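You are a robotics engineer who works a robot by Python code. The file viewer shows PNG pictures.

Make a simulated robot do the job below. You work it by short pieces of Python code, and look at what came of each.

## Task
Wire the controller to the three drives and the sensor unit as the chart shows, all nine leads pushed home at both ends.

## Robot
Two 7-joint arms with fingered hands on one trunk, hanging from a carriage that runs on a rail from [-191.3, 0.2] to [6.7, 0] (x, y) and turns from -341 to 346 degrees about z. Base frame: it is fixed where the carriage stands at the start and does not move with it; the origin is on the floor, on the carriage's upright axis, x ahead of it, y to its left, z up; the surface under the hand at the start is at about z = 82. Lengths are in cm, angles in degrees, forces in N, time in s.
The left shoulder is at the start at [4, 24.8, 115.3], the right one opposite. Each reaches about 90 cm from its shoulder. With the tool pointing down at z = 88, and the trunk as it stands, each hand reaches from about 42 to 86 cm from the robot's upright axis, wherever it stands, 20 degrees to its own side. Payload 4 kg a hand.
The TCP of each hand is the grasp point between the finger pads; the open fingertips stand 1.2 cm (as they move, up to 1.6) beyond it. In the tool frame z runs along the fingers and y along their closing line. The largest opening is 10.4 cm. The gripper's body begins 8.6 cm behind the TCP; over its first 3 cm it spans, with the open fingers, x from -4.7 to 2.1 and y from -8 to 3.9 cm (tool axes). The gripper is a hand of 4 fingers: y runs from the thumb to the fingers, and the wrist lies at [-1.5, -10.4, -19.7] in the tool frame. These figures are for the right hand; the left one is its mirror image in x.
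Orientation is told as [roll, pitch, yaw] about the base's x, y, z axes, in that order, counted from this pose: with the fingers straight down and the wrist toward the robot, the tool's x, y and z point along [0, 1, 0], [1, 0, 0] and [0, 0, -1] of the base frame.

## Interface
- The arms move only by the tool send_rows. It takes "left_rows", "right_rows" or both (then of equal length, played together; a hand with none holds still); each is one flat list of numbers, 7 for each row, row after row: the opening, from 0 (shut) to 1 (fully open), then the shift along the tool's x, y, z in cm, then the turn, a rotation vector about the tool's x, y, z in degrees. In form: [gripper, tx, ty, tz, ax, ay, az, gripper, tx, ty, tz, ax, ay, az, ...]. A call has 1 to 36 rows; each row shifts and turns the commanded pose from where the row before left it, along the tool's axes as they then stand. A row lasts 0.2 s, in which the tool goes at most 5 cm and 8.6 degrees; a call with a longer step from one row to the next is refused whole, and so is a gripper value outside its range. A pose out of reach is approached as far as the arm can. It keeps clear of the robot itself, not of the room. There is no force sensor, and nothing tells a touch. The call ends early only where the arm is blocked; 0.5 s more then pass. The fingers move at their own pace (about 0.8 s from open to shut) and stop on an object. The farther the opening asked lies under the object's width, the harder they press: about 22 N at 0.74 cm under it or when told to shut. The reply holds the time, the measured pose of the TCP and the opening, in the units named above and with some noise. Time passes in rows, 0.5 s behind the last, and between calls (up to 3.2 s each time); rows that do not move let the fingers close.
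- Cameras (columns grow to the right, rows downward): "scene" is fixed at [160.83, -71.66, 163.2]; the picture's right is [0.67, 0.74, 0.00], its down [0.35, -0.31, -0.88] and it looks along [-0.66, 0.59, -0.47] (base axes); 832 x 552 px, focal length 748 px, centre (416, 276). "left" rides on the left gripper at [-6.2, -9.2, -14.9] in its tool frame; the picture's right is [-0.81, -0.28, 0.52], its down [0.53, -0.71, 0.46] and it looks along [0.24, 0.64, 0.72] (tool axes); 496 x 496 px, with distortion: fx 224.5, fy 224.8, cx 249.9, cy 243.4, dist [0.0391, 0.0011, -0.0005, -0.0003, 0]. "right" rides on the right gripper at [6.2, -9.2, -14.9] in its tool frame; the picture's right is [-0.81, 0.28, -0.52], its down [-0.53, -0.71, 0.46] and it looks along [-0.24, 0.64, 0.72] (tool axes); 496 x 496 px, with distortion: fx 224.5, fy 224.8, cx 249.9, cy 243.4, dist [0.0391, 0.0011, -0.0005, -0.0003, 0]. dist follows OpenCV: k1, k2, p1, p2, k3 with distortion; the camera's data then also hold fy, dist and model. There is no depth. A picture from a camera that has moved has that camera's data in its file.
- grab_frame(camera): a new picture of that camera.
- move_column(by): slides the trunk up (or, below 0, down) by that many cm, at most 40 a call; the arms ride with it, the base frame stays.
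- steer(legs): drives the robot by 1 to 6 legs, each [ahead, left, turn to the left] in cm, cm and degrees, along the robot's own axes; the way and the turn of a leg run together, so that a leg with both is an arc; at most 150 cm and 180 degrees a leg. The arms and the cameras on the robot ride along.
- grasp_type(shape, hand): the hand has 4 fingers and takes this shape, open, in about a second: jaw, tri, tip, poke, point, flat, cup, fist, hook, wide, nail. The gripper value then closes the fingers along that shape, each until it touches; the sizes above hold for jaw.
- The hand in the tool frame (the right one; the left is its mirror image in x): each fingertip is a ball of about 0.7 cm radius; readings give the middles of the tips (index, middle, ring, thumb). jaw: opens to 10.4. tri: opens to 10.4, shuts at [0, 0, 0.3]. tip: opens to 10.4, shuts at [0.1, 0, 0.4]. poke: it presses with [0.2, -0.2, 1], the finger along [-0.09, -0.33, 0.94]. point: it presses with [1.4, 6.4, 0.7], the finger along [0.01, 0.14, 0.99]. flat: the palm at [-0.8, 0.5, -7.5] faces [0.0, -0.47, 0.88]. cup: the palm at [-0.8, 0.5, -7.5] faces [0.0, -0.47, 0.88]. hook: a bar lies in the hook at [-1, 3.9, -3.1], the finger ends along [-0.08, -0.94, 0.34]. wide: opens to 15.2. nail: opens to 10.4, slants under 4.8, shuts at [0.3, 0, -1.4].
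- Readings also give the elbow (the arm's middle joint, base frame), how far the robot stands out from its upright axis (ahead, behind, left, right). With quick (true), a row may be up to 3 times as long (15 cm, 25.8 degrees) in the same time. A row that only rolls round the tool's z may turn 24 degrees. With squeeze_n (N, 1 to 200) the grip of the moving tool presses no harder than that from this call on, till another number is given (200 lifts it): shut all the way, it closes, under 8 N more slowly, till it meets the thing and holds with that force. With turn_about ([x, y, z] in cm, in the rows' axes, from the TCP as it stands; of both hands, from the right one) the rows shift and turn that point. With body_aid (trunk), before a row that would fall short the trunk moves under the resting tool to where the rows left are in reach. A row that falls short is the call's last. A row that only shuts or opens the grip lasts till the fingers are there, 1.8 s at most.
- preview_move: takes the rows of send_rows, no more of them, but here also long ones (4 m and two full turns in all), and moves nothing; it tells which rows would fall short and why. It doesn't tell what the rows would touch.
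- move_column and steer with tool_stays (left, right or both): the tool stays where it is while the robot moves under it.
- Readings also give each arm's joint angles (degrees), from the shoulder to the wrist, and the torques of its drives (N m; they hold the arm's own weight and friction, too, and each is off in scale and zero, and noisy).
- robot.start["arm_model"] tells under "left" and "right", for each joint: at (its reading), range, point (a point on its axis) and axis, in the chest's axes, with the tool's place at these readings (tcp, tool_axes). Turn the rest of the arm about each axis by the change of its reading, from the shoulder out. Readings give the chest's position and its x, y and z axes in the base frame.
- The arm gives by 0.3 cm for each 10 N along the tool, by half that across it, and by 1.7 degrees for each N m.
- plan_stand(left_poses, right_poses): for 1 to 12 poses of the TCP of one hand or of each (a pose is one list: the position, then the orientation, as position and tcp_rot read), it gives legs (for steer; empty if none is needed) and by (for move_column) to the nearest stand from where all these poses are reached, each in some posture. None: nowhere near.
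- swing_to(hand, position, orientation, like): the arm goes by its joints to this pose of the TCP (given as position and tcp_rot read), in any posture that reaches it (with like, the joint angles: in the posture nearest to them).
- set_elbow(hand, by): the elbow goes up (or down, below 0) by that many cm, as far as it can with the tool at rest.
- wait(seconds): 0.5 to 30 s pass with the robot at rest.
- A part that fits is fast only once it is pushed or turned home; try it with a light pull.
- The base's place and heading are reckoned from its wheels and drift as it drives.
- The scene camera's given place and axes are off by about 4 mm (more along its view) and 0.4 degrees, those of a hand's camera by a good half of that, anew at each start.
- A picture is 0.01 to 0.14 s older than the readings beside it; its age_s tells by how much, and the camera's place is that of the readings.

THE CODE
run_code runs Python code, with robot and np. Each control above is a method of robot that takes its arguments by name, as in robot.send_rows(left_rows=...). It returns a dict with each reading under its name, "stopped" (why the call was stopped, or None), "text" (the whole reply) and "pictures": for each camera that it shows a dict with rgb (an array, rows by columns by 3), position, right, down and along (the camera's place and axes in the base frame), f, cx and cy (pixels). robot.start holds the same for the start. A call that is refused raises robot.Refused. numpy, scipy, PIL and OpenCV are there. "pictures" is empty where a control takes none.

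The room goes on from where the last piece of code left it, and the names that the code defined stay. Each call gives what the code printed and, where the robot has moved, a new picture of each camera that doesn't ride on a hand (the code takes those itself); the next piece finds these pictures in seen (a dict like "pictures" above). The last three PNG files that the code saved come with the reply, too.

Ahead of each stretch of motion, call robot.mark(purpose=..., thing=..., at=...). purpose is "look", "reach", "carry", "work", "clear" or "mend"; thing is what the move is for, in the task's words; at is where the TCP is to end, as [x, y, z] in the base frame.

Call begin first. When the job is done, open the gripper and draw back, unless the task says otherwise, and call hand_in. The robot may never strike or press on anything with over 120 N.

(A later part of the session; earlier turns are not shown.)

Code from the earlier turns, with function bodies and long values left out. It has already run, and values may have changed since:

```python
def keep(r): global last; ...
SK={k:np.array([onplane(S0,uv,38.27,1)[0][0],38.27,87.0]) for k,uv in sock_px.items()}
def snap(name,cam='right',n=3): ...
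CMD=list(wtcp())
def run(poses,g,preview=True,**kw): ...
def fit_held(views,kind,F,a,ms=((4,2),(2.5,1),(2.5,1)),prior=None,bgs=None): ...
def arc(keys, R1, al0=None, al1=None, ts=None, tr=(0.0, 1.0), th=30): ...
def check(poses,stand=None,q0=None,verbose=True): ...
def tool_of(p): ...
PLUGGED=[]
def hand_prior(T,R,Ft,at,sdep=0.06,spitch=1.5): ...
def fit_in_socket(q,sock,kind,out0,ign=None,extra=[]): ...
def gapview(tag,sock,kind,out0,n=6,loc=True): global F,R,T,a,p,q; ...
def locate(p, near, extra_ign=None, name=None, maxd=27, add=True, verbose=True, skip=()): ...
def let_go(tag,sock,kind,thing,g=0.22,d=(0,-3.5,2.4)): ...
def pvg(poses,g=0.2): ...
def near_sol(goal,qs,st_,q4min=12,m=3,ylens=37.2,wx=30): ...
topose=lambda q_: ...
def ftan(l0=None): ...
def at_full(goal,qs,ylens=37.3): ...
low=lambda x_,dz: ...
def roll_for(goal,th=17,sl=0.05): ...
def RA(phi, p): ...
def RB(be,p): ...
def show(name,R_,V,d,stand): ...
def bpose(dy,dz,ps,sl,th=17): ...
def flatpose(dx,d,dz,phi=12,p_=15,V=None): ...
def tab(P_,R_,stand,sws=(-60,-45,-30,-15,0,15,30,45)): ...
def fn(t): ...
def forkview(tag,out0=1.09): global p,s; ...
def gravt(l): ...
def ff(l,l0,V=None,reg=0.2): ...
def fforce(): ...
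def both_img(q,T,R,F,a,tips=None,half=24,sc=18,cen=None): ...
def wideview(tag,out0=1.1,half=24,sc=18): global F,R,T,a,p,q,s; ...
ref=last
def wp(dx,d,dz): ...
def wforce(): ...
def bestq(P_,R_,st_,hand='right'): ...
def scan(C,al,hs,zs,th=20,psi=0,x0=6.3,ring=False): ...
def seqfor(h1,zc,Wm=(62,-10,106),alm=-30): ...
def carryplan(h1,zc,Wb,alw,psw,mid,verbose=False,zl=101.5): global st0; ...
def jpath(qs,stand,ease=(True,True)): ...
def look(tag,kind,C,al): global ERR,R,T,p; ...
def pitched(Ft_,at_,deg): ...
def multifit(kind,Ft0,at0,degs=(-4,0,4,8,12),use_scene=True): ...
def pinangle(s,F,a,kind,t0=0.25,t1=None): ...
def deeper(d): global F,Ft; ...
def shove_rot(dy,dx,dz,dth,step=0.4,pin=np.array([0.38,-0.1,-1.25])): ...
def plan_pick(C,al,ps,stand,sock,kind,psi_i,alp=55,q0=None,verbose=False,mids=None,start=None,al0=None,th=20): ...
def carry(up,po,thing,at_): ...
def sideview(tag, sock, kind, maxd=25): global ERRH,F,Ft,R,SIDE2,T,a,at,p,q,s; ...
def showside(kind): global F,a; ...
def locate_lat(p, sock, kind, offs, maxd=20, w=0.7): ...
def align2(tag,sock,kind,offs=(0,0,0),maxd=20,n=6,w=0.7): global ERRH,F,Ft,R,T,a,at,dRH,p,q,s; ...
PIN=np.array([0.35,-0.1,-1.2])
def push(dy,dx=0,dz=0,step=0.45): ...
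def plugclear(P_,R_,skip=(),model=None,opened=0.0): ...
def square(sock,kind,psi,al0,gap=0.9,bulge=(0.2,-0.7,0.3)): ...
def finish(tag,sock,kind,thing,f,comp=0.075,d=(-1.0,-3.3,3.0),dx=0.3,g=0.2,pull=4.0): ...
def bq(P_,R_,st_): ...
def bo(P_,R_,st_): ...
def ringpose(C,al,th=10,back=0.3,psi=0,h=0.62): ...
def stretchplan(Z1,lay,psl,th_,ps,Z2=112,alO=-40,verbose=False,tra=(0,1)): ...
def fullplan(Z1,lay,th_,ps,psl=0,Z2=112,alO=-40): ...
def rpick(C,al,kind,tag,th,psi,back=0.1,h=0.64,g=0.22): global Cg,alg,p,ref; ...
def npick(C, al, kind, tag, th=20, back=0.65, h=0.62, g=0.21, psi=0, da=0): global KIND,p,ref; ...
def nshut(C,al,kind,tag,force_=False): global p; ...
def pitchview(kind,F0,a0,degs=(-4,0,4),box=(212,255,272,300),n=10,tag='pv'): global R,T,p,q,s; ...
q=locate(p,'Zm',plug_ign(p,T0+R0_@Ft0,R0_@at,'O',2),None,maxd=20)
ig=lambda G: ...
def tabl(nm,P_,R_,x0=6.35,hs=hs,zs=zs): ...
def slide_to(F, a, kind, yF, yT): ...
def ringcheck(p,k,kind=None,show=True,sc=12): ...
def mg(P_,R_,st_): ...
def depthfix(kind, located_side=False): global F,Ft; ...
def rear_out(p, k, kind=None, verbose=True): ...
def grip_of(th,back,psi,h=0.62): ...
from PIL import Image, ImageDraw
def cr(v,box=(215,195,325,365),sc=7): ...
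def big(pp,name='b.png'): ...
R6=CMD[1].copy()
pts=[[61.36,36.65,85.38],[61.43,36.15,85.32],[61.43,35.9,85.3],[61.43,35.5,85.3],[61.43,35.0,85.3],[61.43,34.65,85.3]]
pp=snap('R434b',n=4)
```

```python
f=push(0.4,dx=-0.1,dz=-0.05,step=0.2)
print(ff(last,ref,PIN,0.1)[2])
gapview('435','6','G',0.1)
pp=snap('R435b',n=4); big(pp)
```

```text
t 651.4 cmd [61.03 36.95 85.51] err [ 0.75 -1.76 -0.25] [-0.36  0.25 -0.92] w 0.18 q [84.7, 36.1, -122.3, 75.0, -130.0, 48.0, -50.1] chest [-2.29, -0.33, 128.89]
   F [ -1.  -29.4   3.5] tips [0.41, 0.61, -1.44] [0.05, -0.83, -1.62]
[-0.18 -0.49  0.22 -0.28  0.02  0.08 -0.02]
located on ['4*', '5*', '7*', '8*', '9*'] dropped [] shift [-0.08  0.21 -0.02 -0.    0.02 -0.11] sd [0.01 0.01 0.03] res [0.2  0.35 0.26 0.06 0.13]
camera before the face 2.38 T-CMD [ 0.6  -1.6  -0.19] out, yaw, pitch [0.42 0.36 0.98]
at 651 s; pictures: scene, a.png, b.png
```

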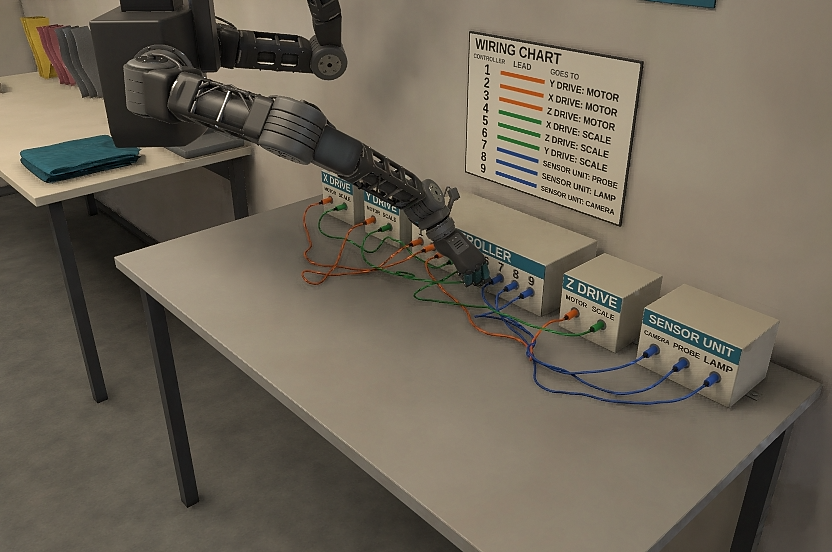

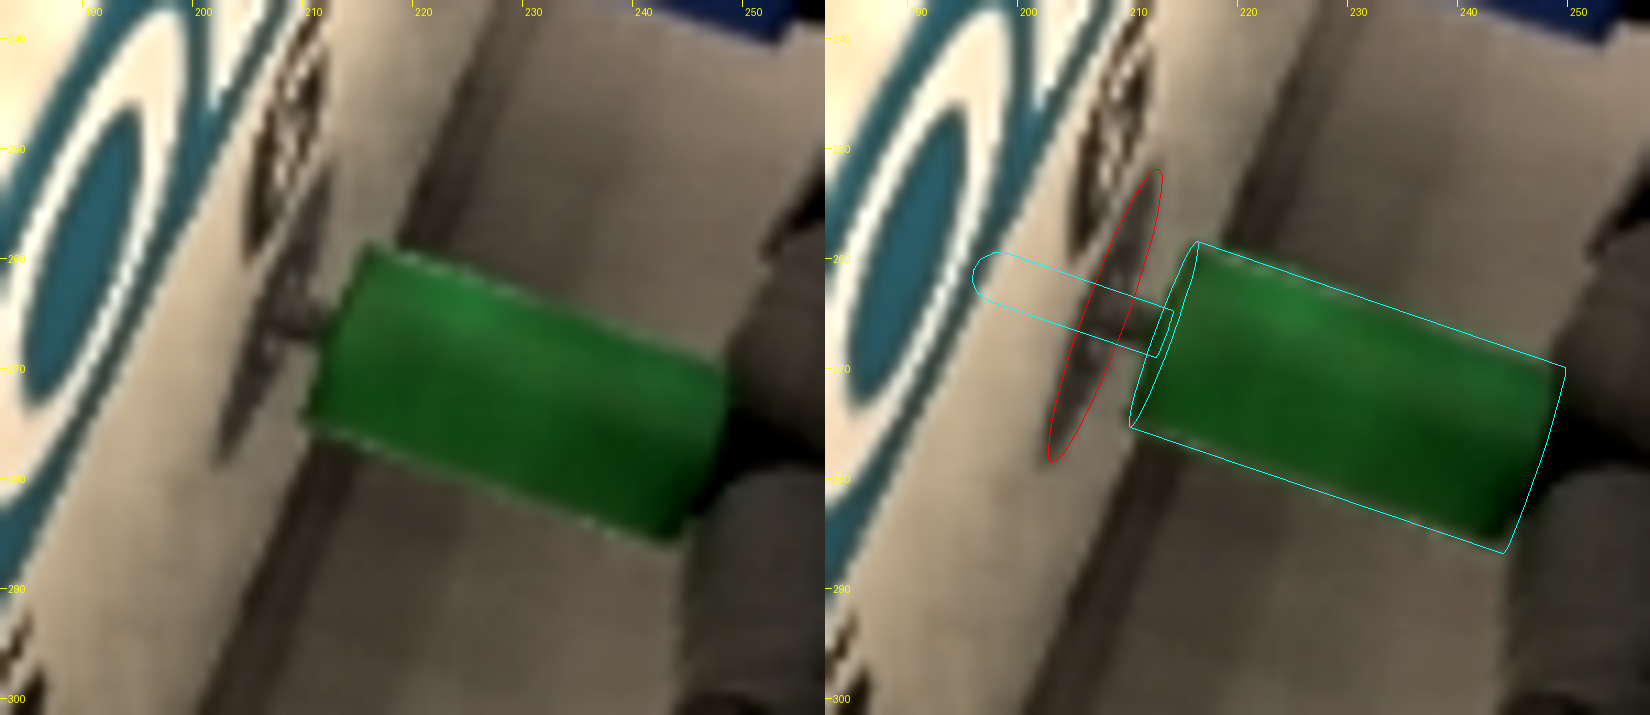

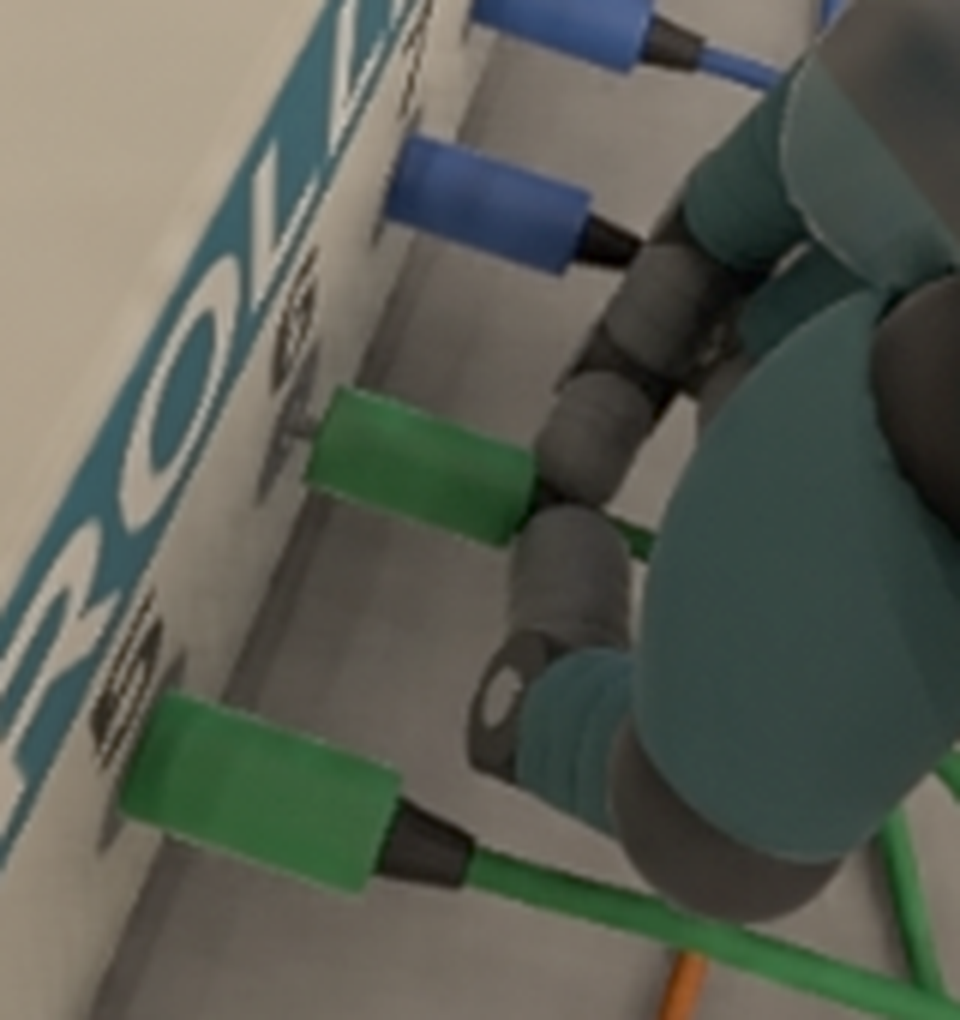

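```python
pp=snap('R436',n=16)
locate(pp,SK['6'],maxd=18,add=False,skip=('6',)) if False else None
T_,R_=tool_of(pp)
tips=np.array(last['right_fingertips'])
print('T',T_,'balls',T_+R_@tips[0],T_+R_@tips[3],'mid',T_+R_@(tips[0]+tips[3])/2,'sock',SK['6'])
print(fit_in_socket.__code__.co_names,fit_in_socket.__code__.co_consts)
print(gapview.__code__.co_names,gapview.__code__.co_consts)
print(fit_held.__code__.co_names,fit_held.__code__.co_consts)
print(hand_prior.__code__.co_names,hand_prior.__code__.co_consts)
im=Image.fromarray(np.clip((pp['rgb'].astype(float)/255)**0.6*255,0,255).astype('uint8')).crop((198,248,278,298)).resize((1600,1000),Image.BICUBIC); im.save('a.png')
```

```text
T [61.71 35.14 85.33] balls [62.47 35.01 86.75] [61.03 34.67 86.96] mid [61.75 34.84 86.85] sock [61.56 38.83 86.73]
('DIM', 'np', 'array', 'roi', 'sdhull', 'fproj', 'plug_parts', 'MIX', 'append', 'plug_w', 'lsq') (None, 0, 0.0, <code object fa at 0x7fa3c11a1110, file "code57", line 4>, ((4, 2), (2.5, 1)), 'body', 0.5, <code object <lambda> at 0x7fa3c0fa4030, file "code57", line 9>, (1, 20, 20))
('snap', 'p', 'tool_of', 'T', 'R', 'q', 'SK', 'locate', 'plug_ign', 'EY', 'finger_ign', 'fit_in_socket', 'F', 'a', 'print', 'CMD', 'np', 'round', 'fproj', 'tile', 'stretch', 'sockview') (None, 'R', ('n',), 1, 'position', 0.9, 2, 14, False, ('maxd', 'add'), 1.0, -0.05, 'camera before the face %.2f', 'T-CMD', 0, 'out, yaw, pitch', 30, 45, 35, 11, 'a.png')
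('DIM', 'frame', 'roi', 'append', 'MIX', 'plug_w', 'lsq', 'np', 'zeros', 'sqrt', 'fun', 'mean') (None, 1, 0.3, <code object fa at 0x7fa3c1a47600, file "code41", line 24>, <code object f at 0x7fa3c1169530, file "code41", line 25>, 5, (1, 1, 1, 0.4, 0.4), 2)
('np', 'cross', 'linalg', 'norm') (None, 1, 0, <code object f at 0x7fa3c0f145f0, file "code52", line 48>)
at 651 s; pictures: a.png
```

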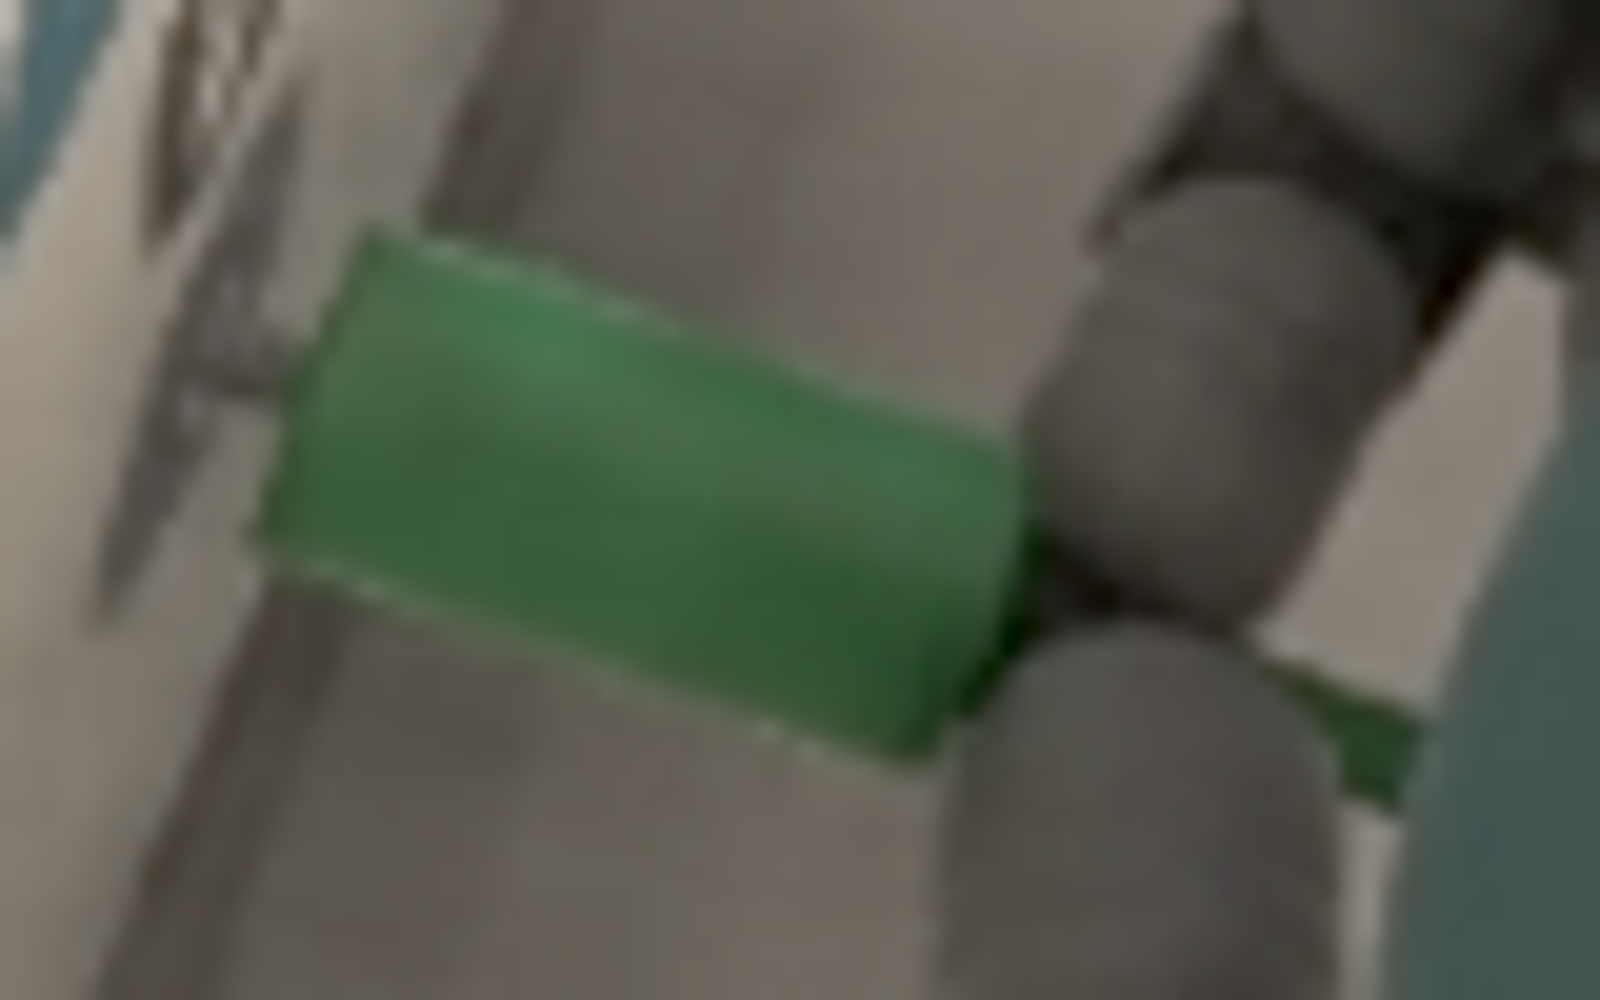

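```python
robot.mark(purpose='mend',thing='green lead plug in controller socket 6: ease off and straighten it',at=[61.22,36.0,85.73])
pts=[[61.12,36.45,85.52],[61.2,36.05,85.6],[61.2,36.0,85.73]]
run([(np.array(x),R6) for x in pts],0)
f=ff(last,ref,PIN,0.1)[0]; print(f,last['right_fingertips'])
gapview('437','6','G',0.3)
pp=snap('R437b',n=4); big(pp)
T_,R_=tool_of(q); tips=np.array(last['right_fingertips']); print('mid',T_+R_@(tips[0]+tips[3])/2)
```

```text
t 652.3 cmd [61.2  36.   85.73] err [ 0.32 -0.52 -0.04] [-0.25  0.35 -0.43] w 0.11 q [85.0, 36.6, -122.2, 75.8, -130.1, 47.9, -50.3] chest [-2.28, -0.15, 128.82]
[  1.31 -11.61  -0.64] [[0.41, 0.73, -1.43], [-0.91, -0.2, -5.93], [-2.52, -0.42, -6.64], [0.05, -0.83, -1.62]]
located on ['4*', '5*', '6', '7*', '8*', '9*'] dropped [] shift [ 0.03  0.1   0.04  0.01  0.04 -0.16] sd [0.01 0.01 0.03] res [0.44 0.35 0.2  0.49 0.53 0.51]
camera before the face 2.23 T-CMD [ 0.31 -0.35  0.02] out, yaw, pitch [ 0.07  0.06 -2.09]
mid [61.62 35.34 87.26]
at 652 s; pictures: scene, a.png, b.png
```

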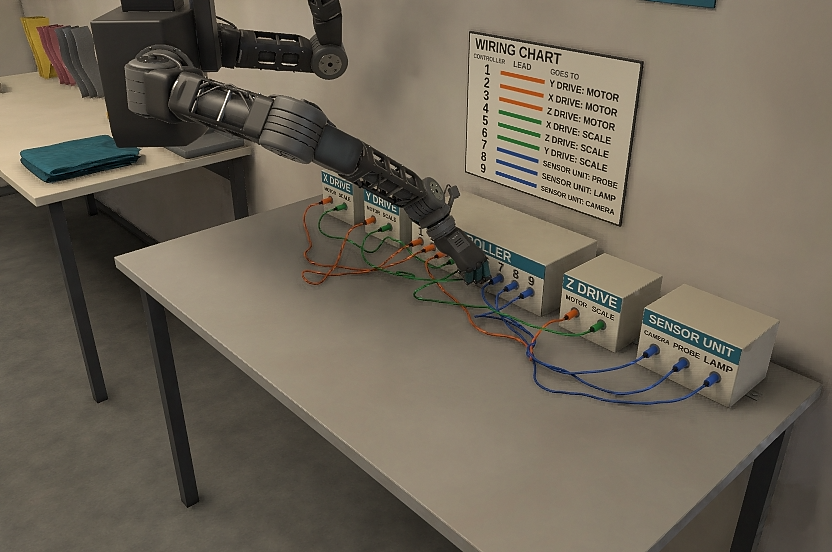

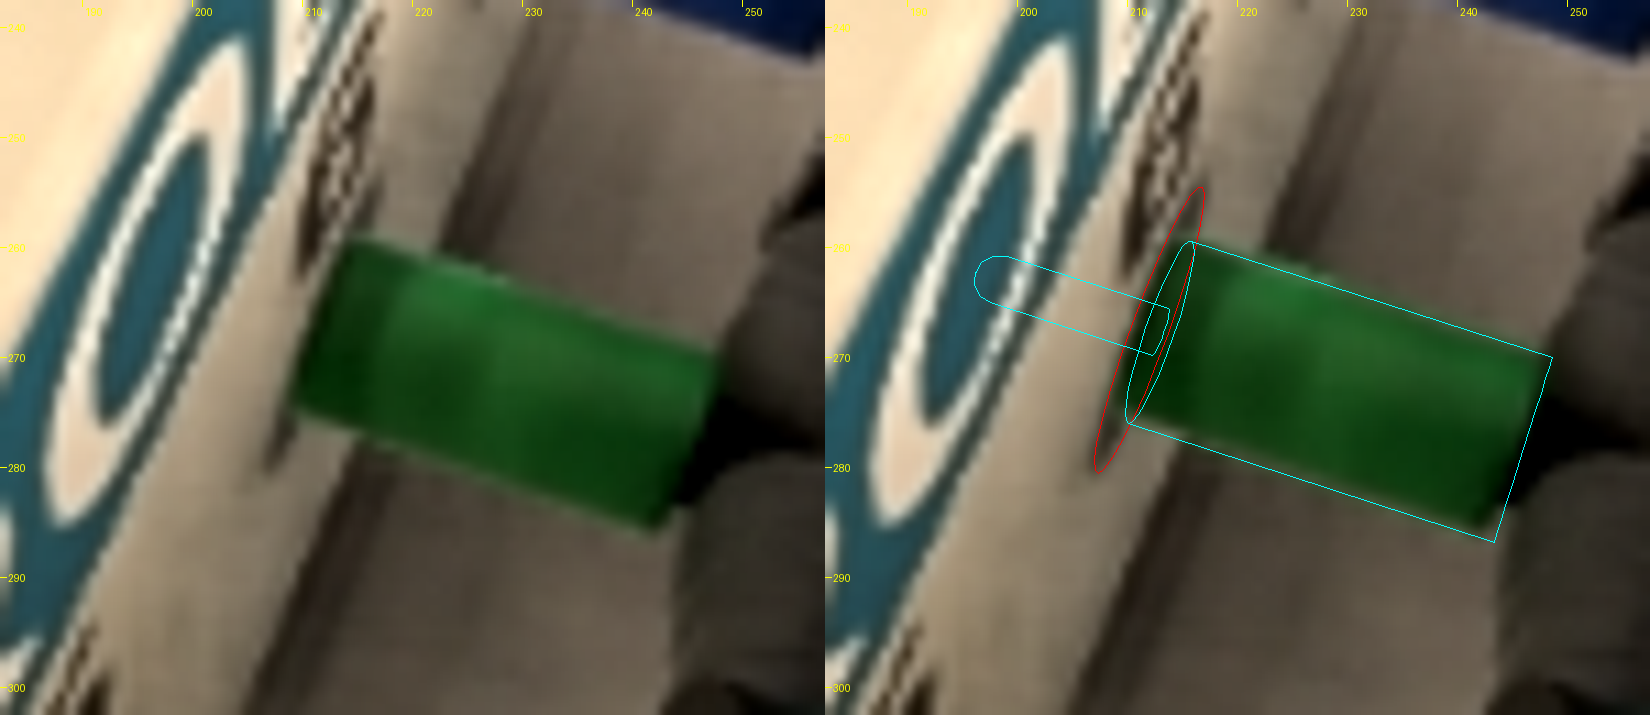

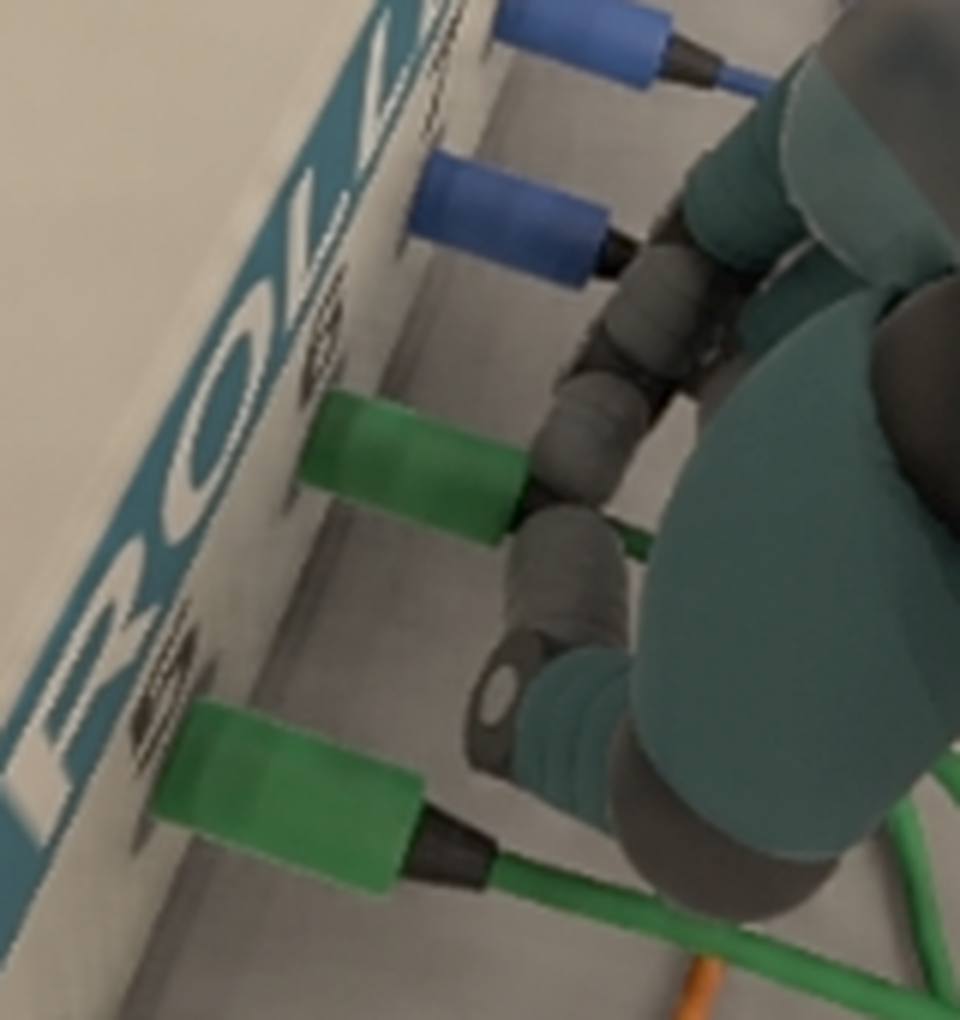

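```python
robot.mark(purpose='work',thing='green lead plug into controller socket 6',at=[61.06,36.5,85.85])
f=push(0.5,dx=-0.14,dz=0.11,step=0.25)
gapview('438','6','G',0.0)
```

```text
t 652.9 cmd [61.06 36.5  85.84] err [ 0.45 -1.02 -0.15] [-0.46  0.25 -0.61] w 0.11 q [85.0, 36.3, -122.1, 75.5, -129.7, 48.2, -50.5] chest [-2.23, -0.22, 128.82]
   F [  0.9 -17.5  -0.4] tips [0.41, 0.73, -1.43] [0.05, -0.83, -1.62]
located on ['4*', '5*', '7*', '8*', '9*'] dropped [] shift [ 0.04  0.09  0.01 -0.    0.01 -0.09] sd [0.01 0.01 0.03] res [0.23 0.32 0.41 0.2  0.22]
camera before the face 2.14 T-CMD [ 0.43 -0.82 -0.15] out, yaw, pitch [-0.01  0.11  0.15]
at 653 s; pictures: scene, a.png
```

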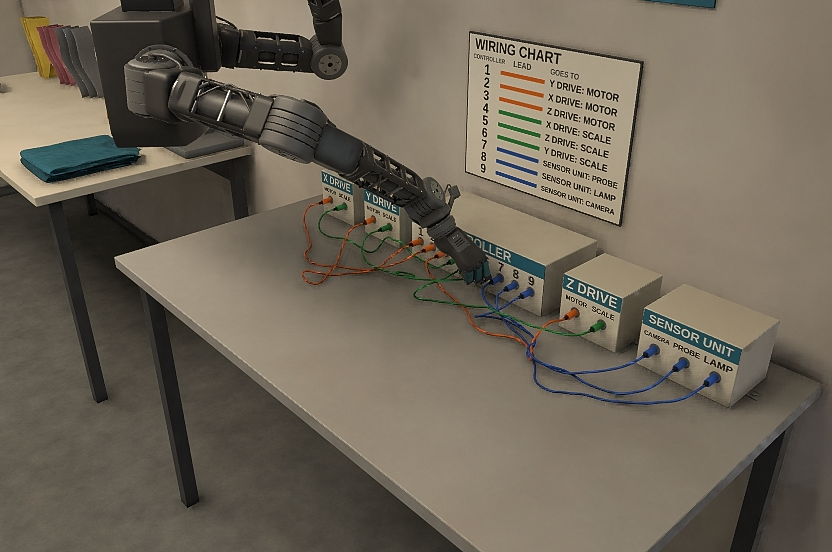

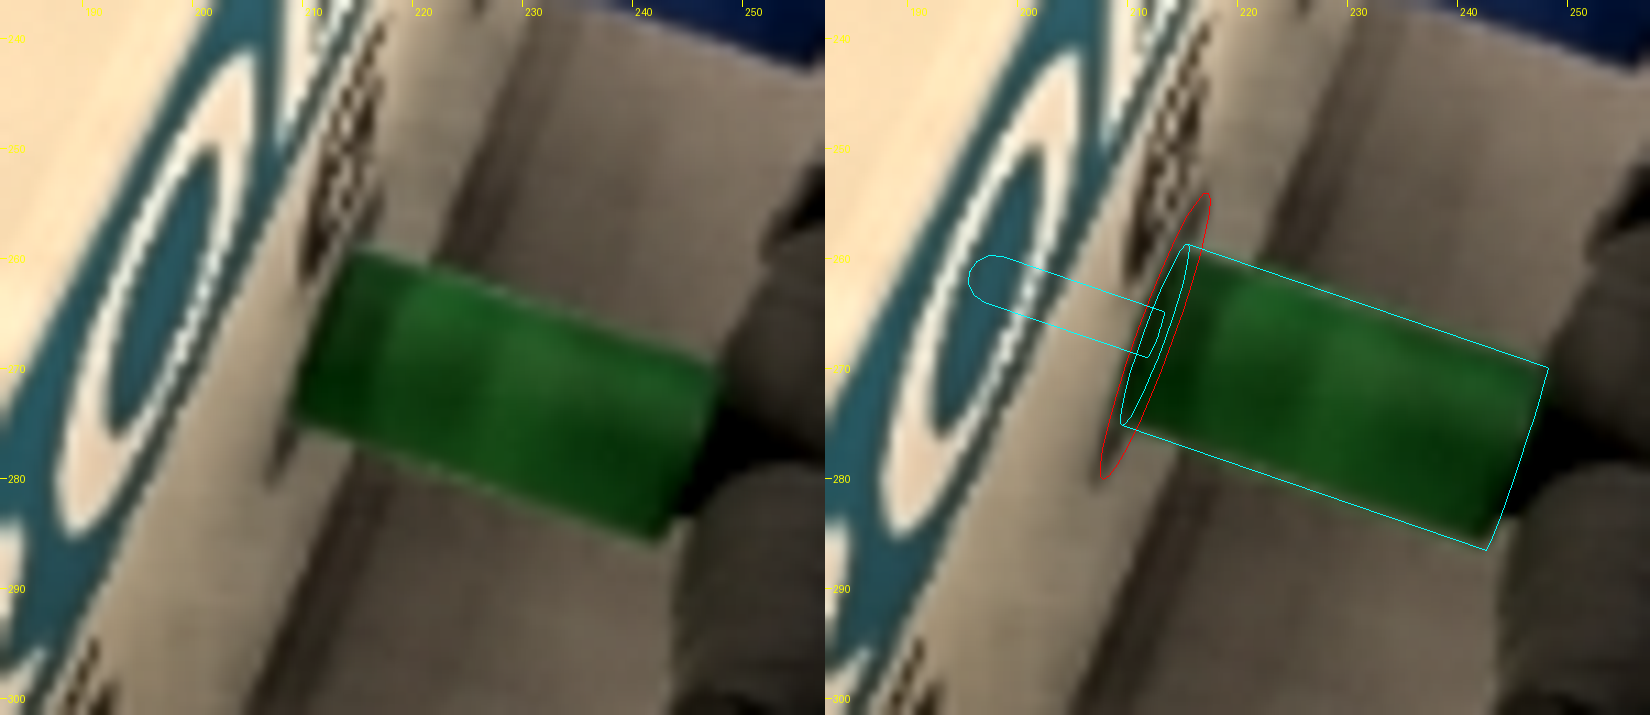

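```python
f=push(-1.55,dx=0.47,dz=-0.4,step=0.6)
gapview('439','6','G',0.0)
```

```text
t 653.8 cmd [61.53 34.95 85.44] err [0.01 0.35 0.18] [0.24 0.43 0.02] w 0.03 q [85.0, 37.6, -122.2, 76.9, -131.0, 47.5, -50.0] chest [-2.29, 0.06, 128.74]
   F [ 1.3  3.  -1.4] tips [0.34, 0.63, -1.37] [0.26, -0.91, -1.58]
located on ['4*', '5*', '7*', '8*', '9*'] dropped [] shift [ 0.07  0.1   0.08  0.    0.   -0.12] sd [0.01 0.01 0.03] res [0.26 0.23 0.26 0.13 0.18]
camera before the face 2.48 T-CMD [-0.05  0.61  0.29] out, yaw, pitch [-0.02  0.32  0.53]
at 654 s; pictures: scene, a.png
```

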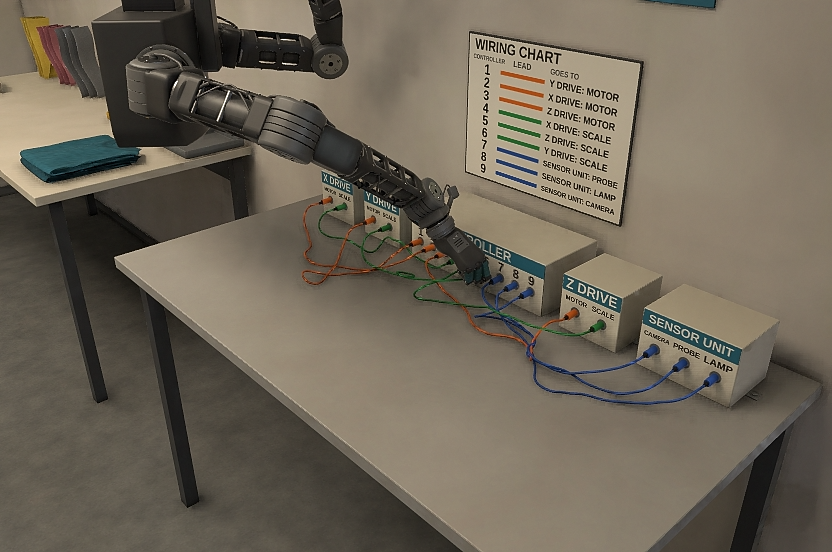

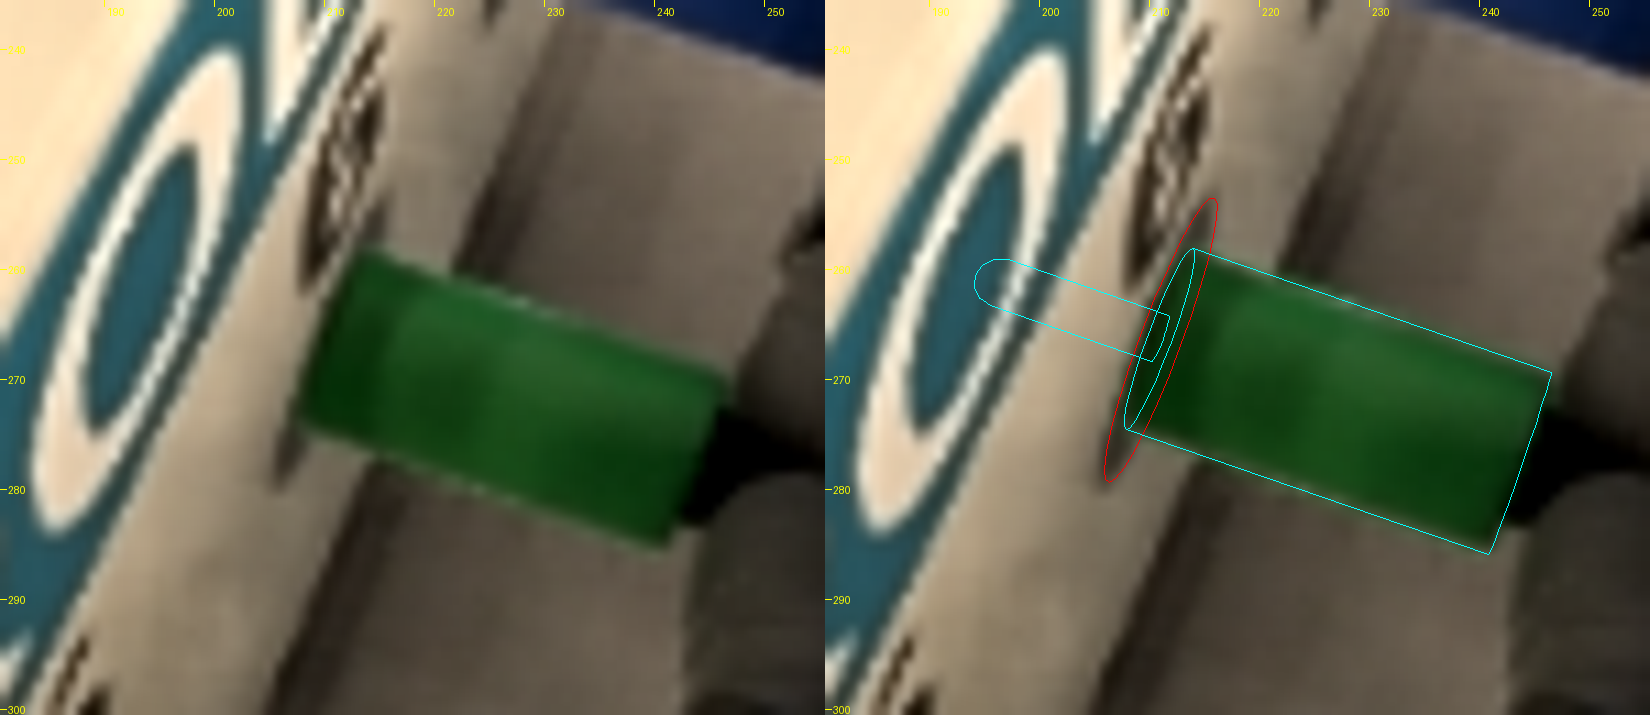

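```python
r=let_go('440','6','G','green lead plug in controller socket 6',g=0.14,d=(0.0,-3.0,3.4))
print(PLUGGED)
pp=snap('R440b',n=10)
for k in ('3','4','5','6','7','8','9'):
    try: rear_out(pp,k)
    except Exception as e: print(k,'err',e)
Image.fromarray(np.clip((pp['rgb'].astype(float)/255)**0.8*255,0,255).astype('uint8')).resize((1240,1240),Image.LANCZOS).save('b.png')
```

```text
t 655.5 cmd [61.53 31.95 88.84] err [0.   0.14 0.09] [0.14 0.34 0.03] w 1.58 q [89.7, 45.1, -122.6, 87.1, -132.3, 50.8, -50.3] chest [-2.3, 0.03, 128.73]
located on ['4*', '5*', '7*', '8*', '9*'] dropped [] shift [-0.    0.1  -0.06 -0.    0.   -0.01] sd [0.02 0.02 0.04] res [0.16 0.22 0.32 0.14 0.16]
camera before the face 5.75 T-CMD [-0.04  0.35  0.18] out, yaw, pitch [-0.03  0.5   1.96]
['7', '4', 'Xs', '8', 'Xm', 'lamp', 'probe', 'cam', '9', '3', 'Zm', '5', 'Zs', '2', '1', 'Ym', 'Ys', '6']
3 O rear out 0.062 (linear 0.045) view -9 deg px/cm 18
4 G rear out 0.067 (linear 0.056) view -9 deg px/cm 15
5 G rear out 0.051 (linear 0.036) view -9 deg px/cm 12
6 G rear out 0.030 (linear 0.006) view -8 deg px/cm 11
7 B rear out 0.046 (linear 0.019) view -6 deg px/cm 10
8 B rear out 0.042 (linear 0.011) view -6 deg px/cm 9
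9 B rear out 0.037 (linear 0.004) view -5 deg px/cm 8
at 656 s; pictures: scene, a.png, b.png
```

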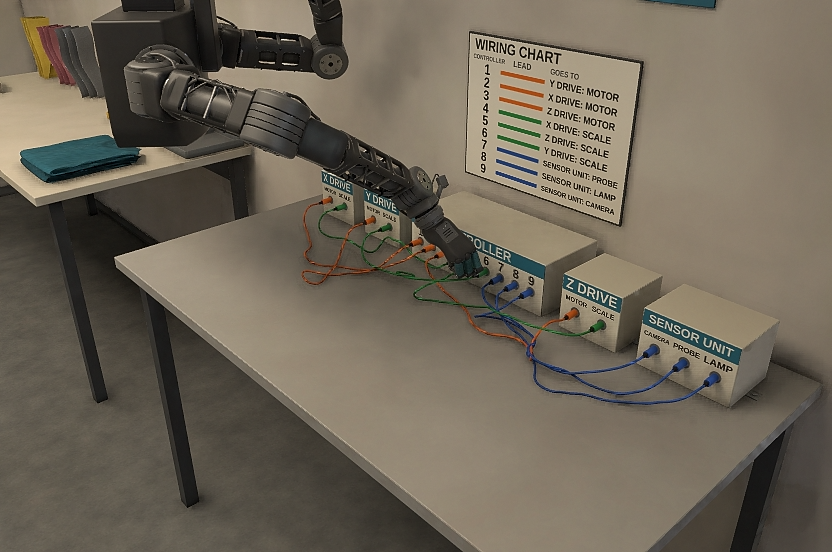

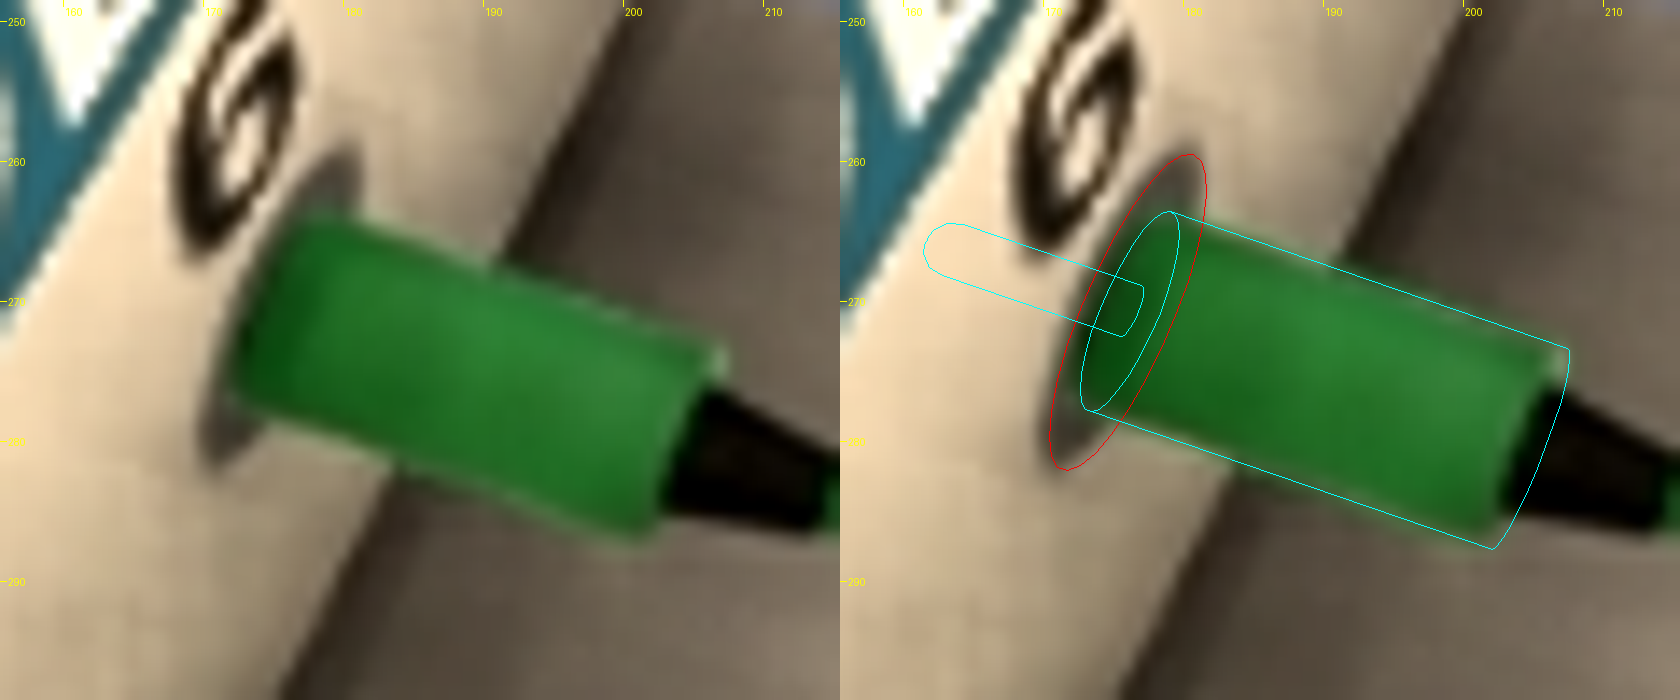

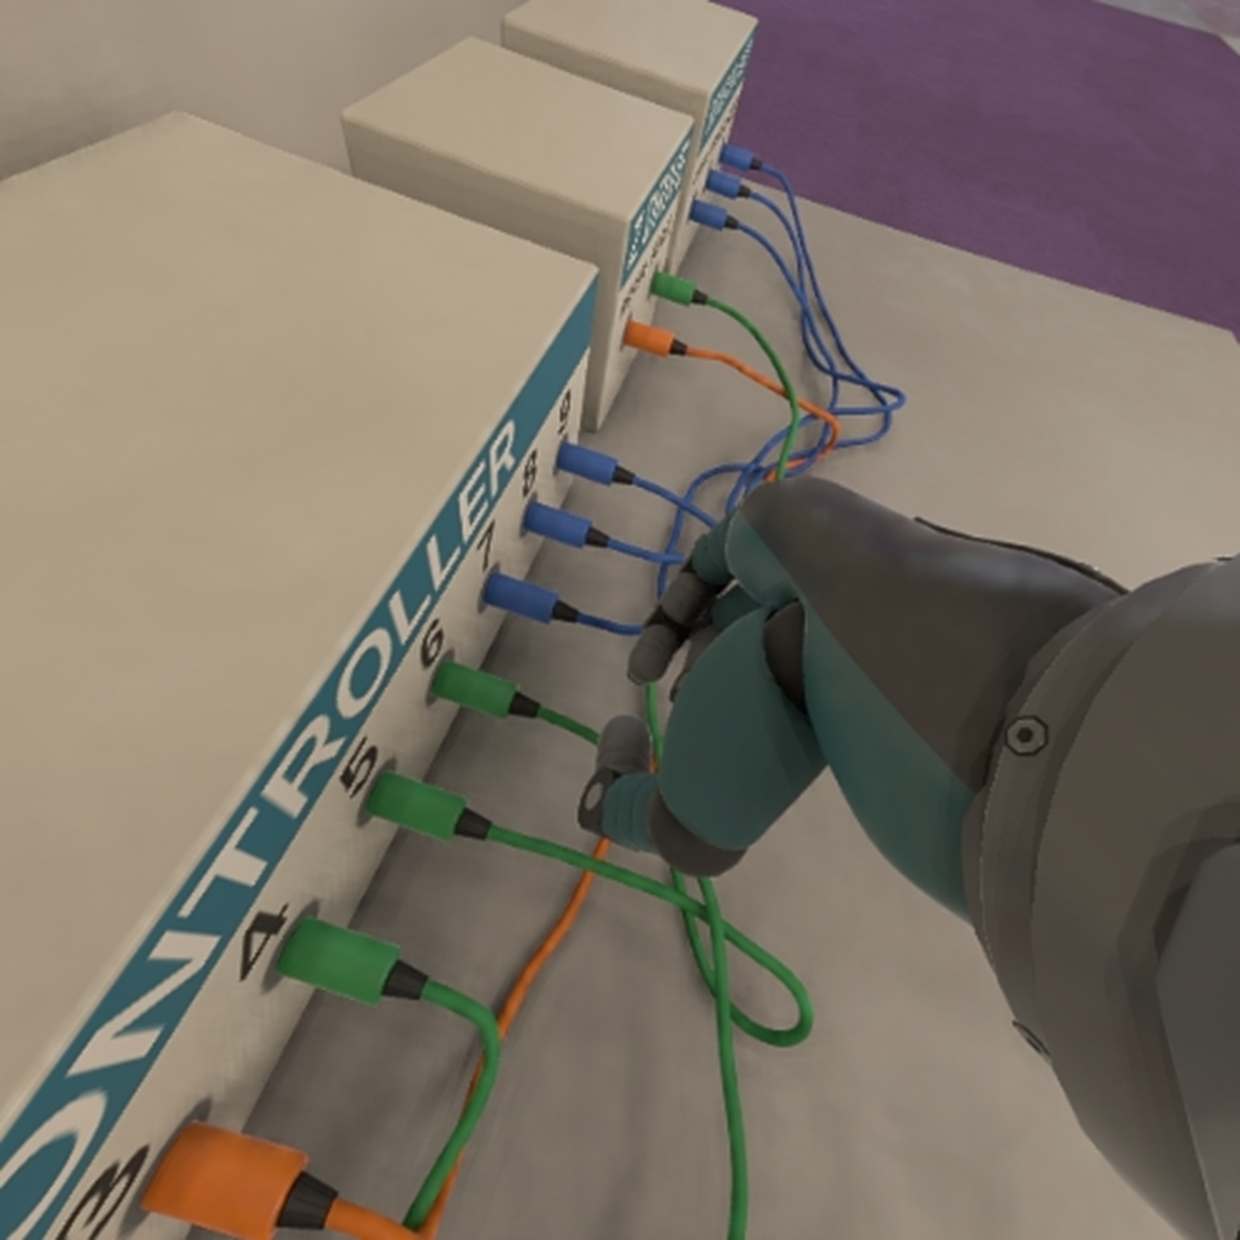

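```python
Pe=np.array([52.0,19.0,108.0])
po=arc([CMD[0]+np.array([-2.0,-4.0,7.0]),Pe],CMD[1].copy(),al0=90,al1=90,th=20)
r=check(po); print(len(po),[np.round(x[0],1).tolist() for x in po])
gs=np.clip(np.linspace(0.14,1.25,len(po)),0,1); gs[0]=0.14
print(gs)
print(pvg(po,0.5))
print([plugclear(x[0],x[1],opened=g_*5.2-0.5)[0] for x,g_ in zip(po,gs)])
```

```text
n 7 cost 232 margin 12 clear arm/hand/trunk [16.36  7.71 21.09] other arm 39.8 end q [ 113.   77. -118.  132. -126.   78.  -58.]
7 [[61.1, 30.9, 90.8], [60.0, 28.8, 94.5], [58.6, 26.5, 98.0], [56.9, 24.2, 101.4], [54.8, 21.9, 104.5], [53.0, 20.0, 106.9], [52.0, 19.0, 108.0]]
[0.14 0.32 0.51 0.69 0.88 1.   1.  ]
every row is in reach
[5.25, 9.42, 13.5, 17.5, 21.39, 24.37, 25.79]
at 656 s; pictures: scene
```

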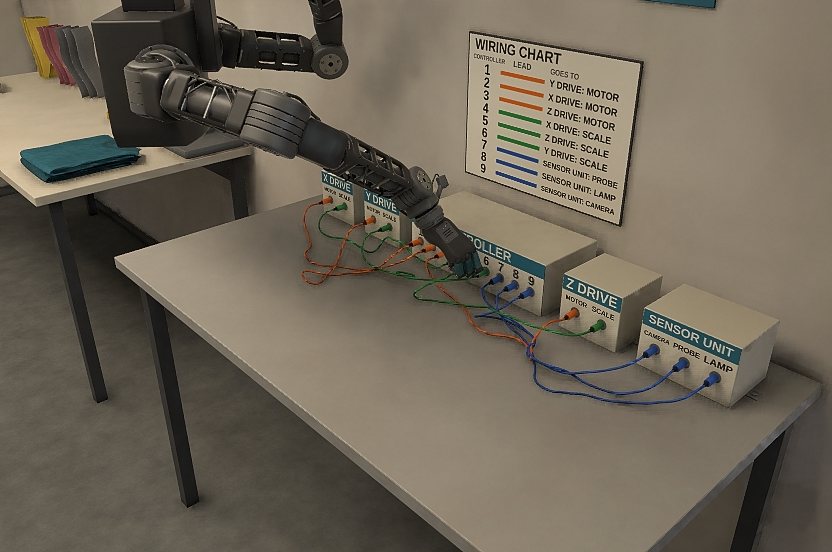

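```python
Pe=np.array([56.0,20.0,107.0])
po=arc([CMD[0]+np.array([-1.5,-4.0,7.0]),Pe],CMD[1].copy(),al0=90,al1=90,th=20)
r=check(po)
gs=np.clip(np.linspace(0.14,1.25,len(po)),0,1); gs[0]=0.14
robot.mark(purpose='clear',thing='wired controller and leads',at=[float(x) for x in Pe])
run(po,list(gs))
pp=snap('R441',n=10); s=snap('S441','scene',14)
Image.fromarray(np.clip((pp['rgb'].astype(float)/255)**0.8*255,0,255).astype('uint8')).resize((1240,1240),Image.LANCZOS).save('a.png')
g8=np.clip((s['rgb'].astype(float)/255)**0.8*255,0,255).astype('uint8')
Image.fromarray(g8).crop((290,160,560,350)).resize((270*6,190*6),Image.LANCZOS).save('b.png')
Image.fromarray(g8).crop((460,240,760,420)).resize((300*6,180*6),Image.LANCZOS).save('c.png')
print(last['left_gripper_width'],last['right_gripper_width'],last['left_position'])
```

```text
n 7 cost 193 margin 19 clear arm/hand/trunk [16.14  7.6  21.05] other arm 42.5 end q [ 112.   76. -119.  125. -126.   73.  -63.]
t 657.4 cmd [ 56.  20. 107.] err [0.02 0.27 0.17] [0.14 0.34 0.03] w 9.9 q [115.2, 74.8, -121.7, 124.8, -124.8, 72.6, -61.7] chest [-2.3, 0.02, 128.72]
10.38 9.9 [20.51, 29.06, 163.07]
at 657 s; pictures: scene, a.png, b.png, c.png
```

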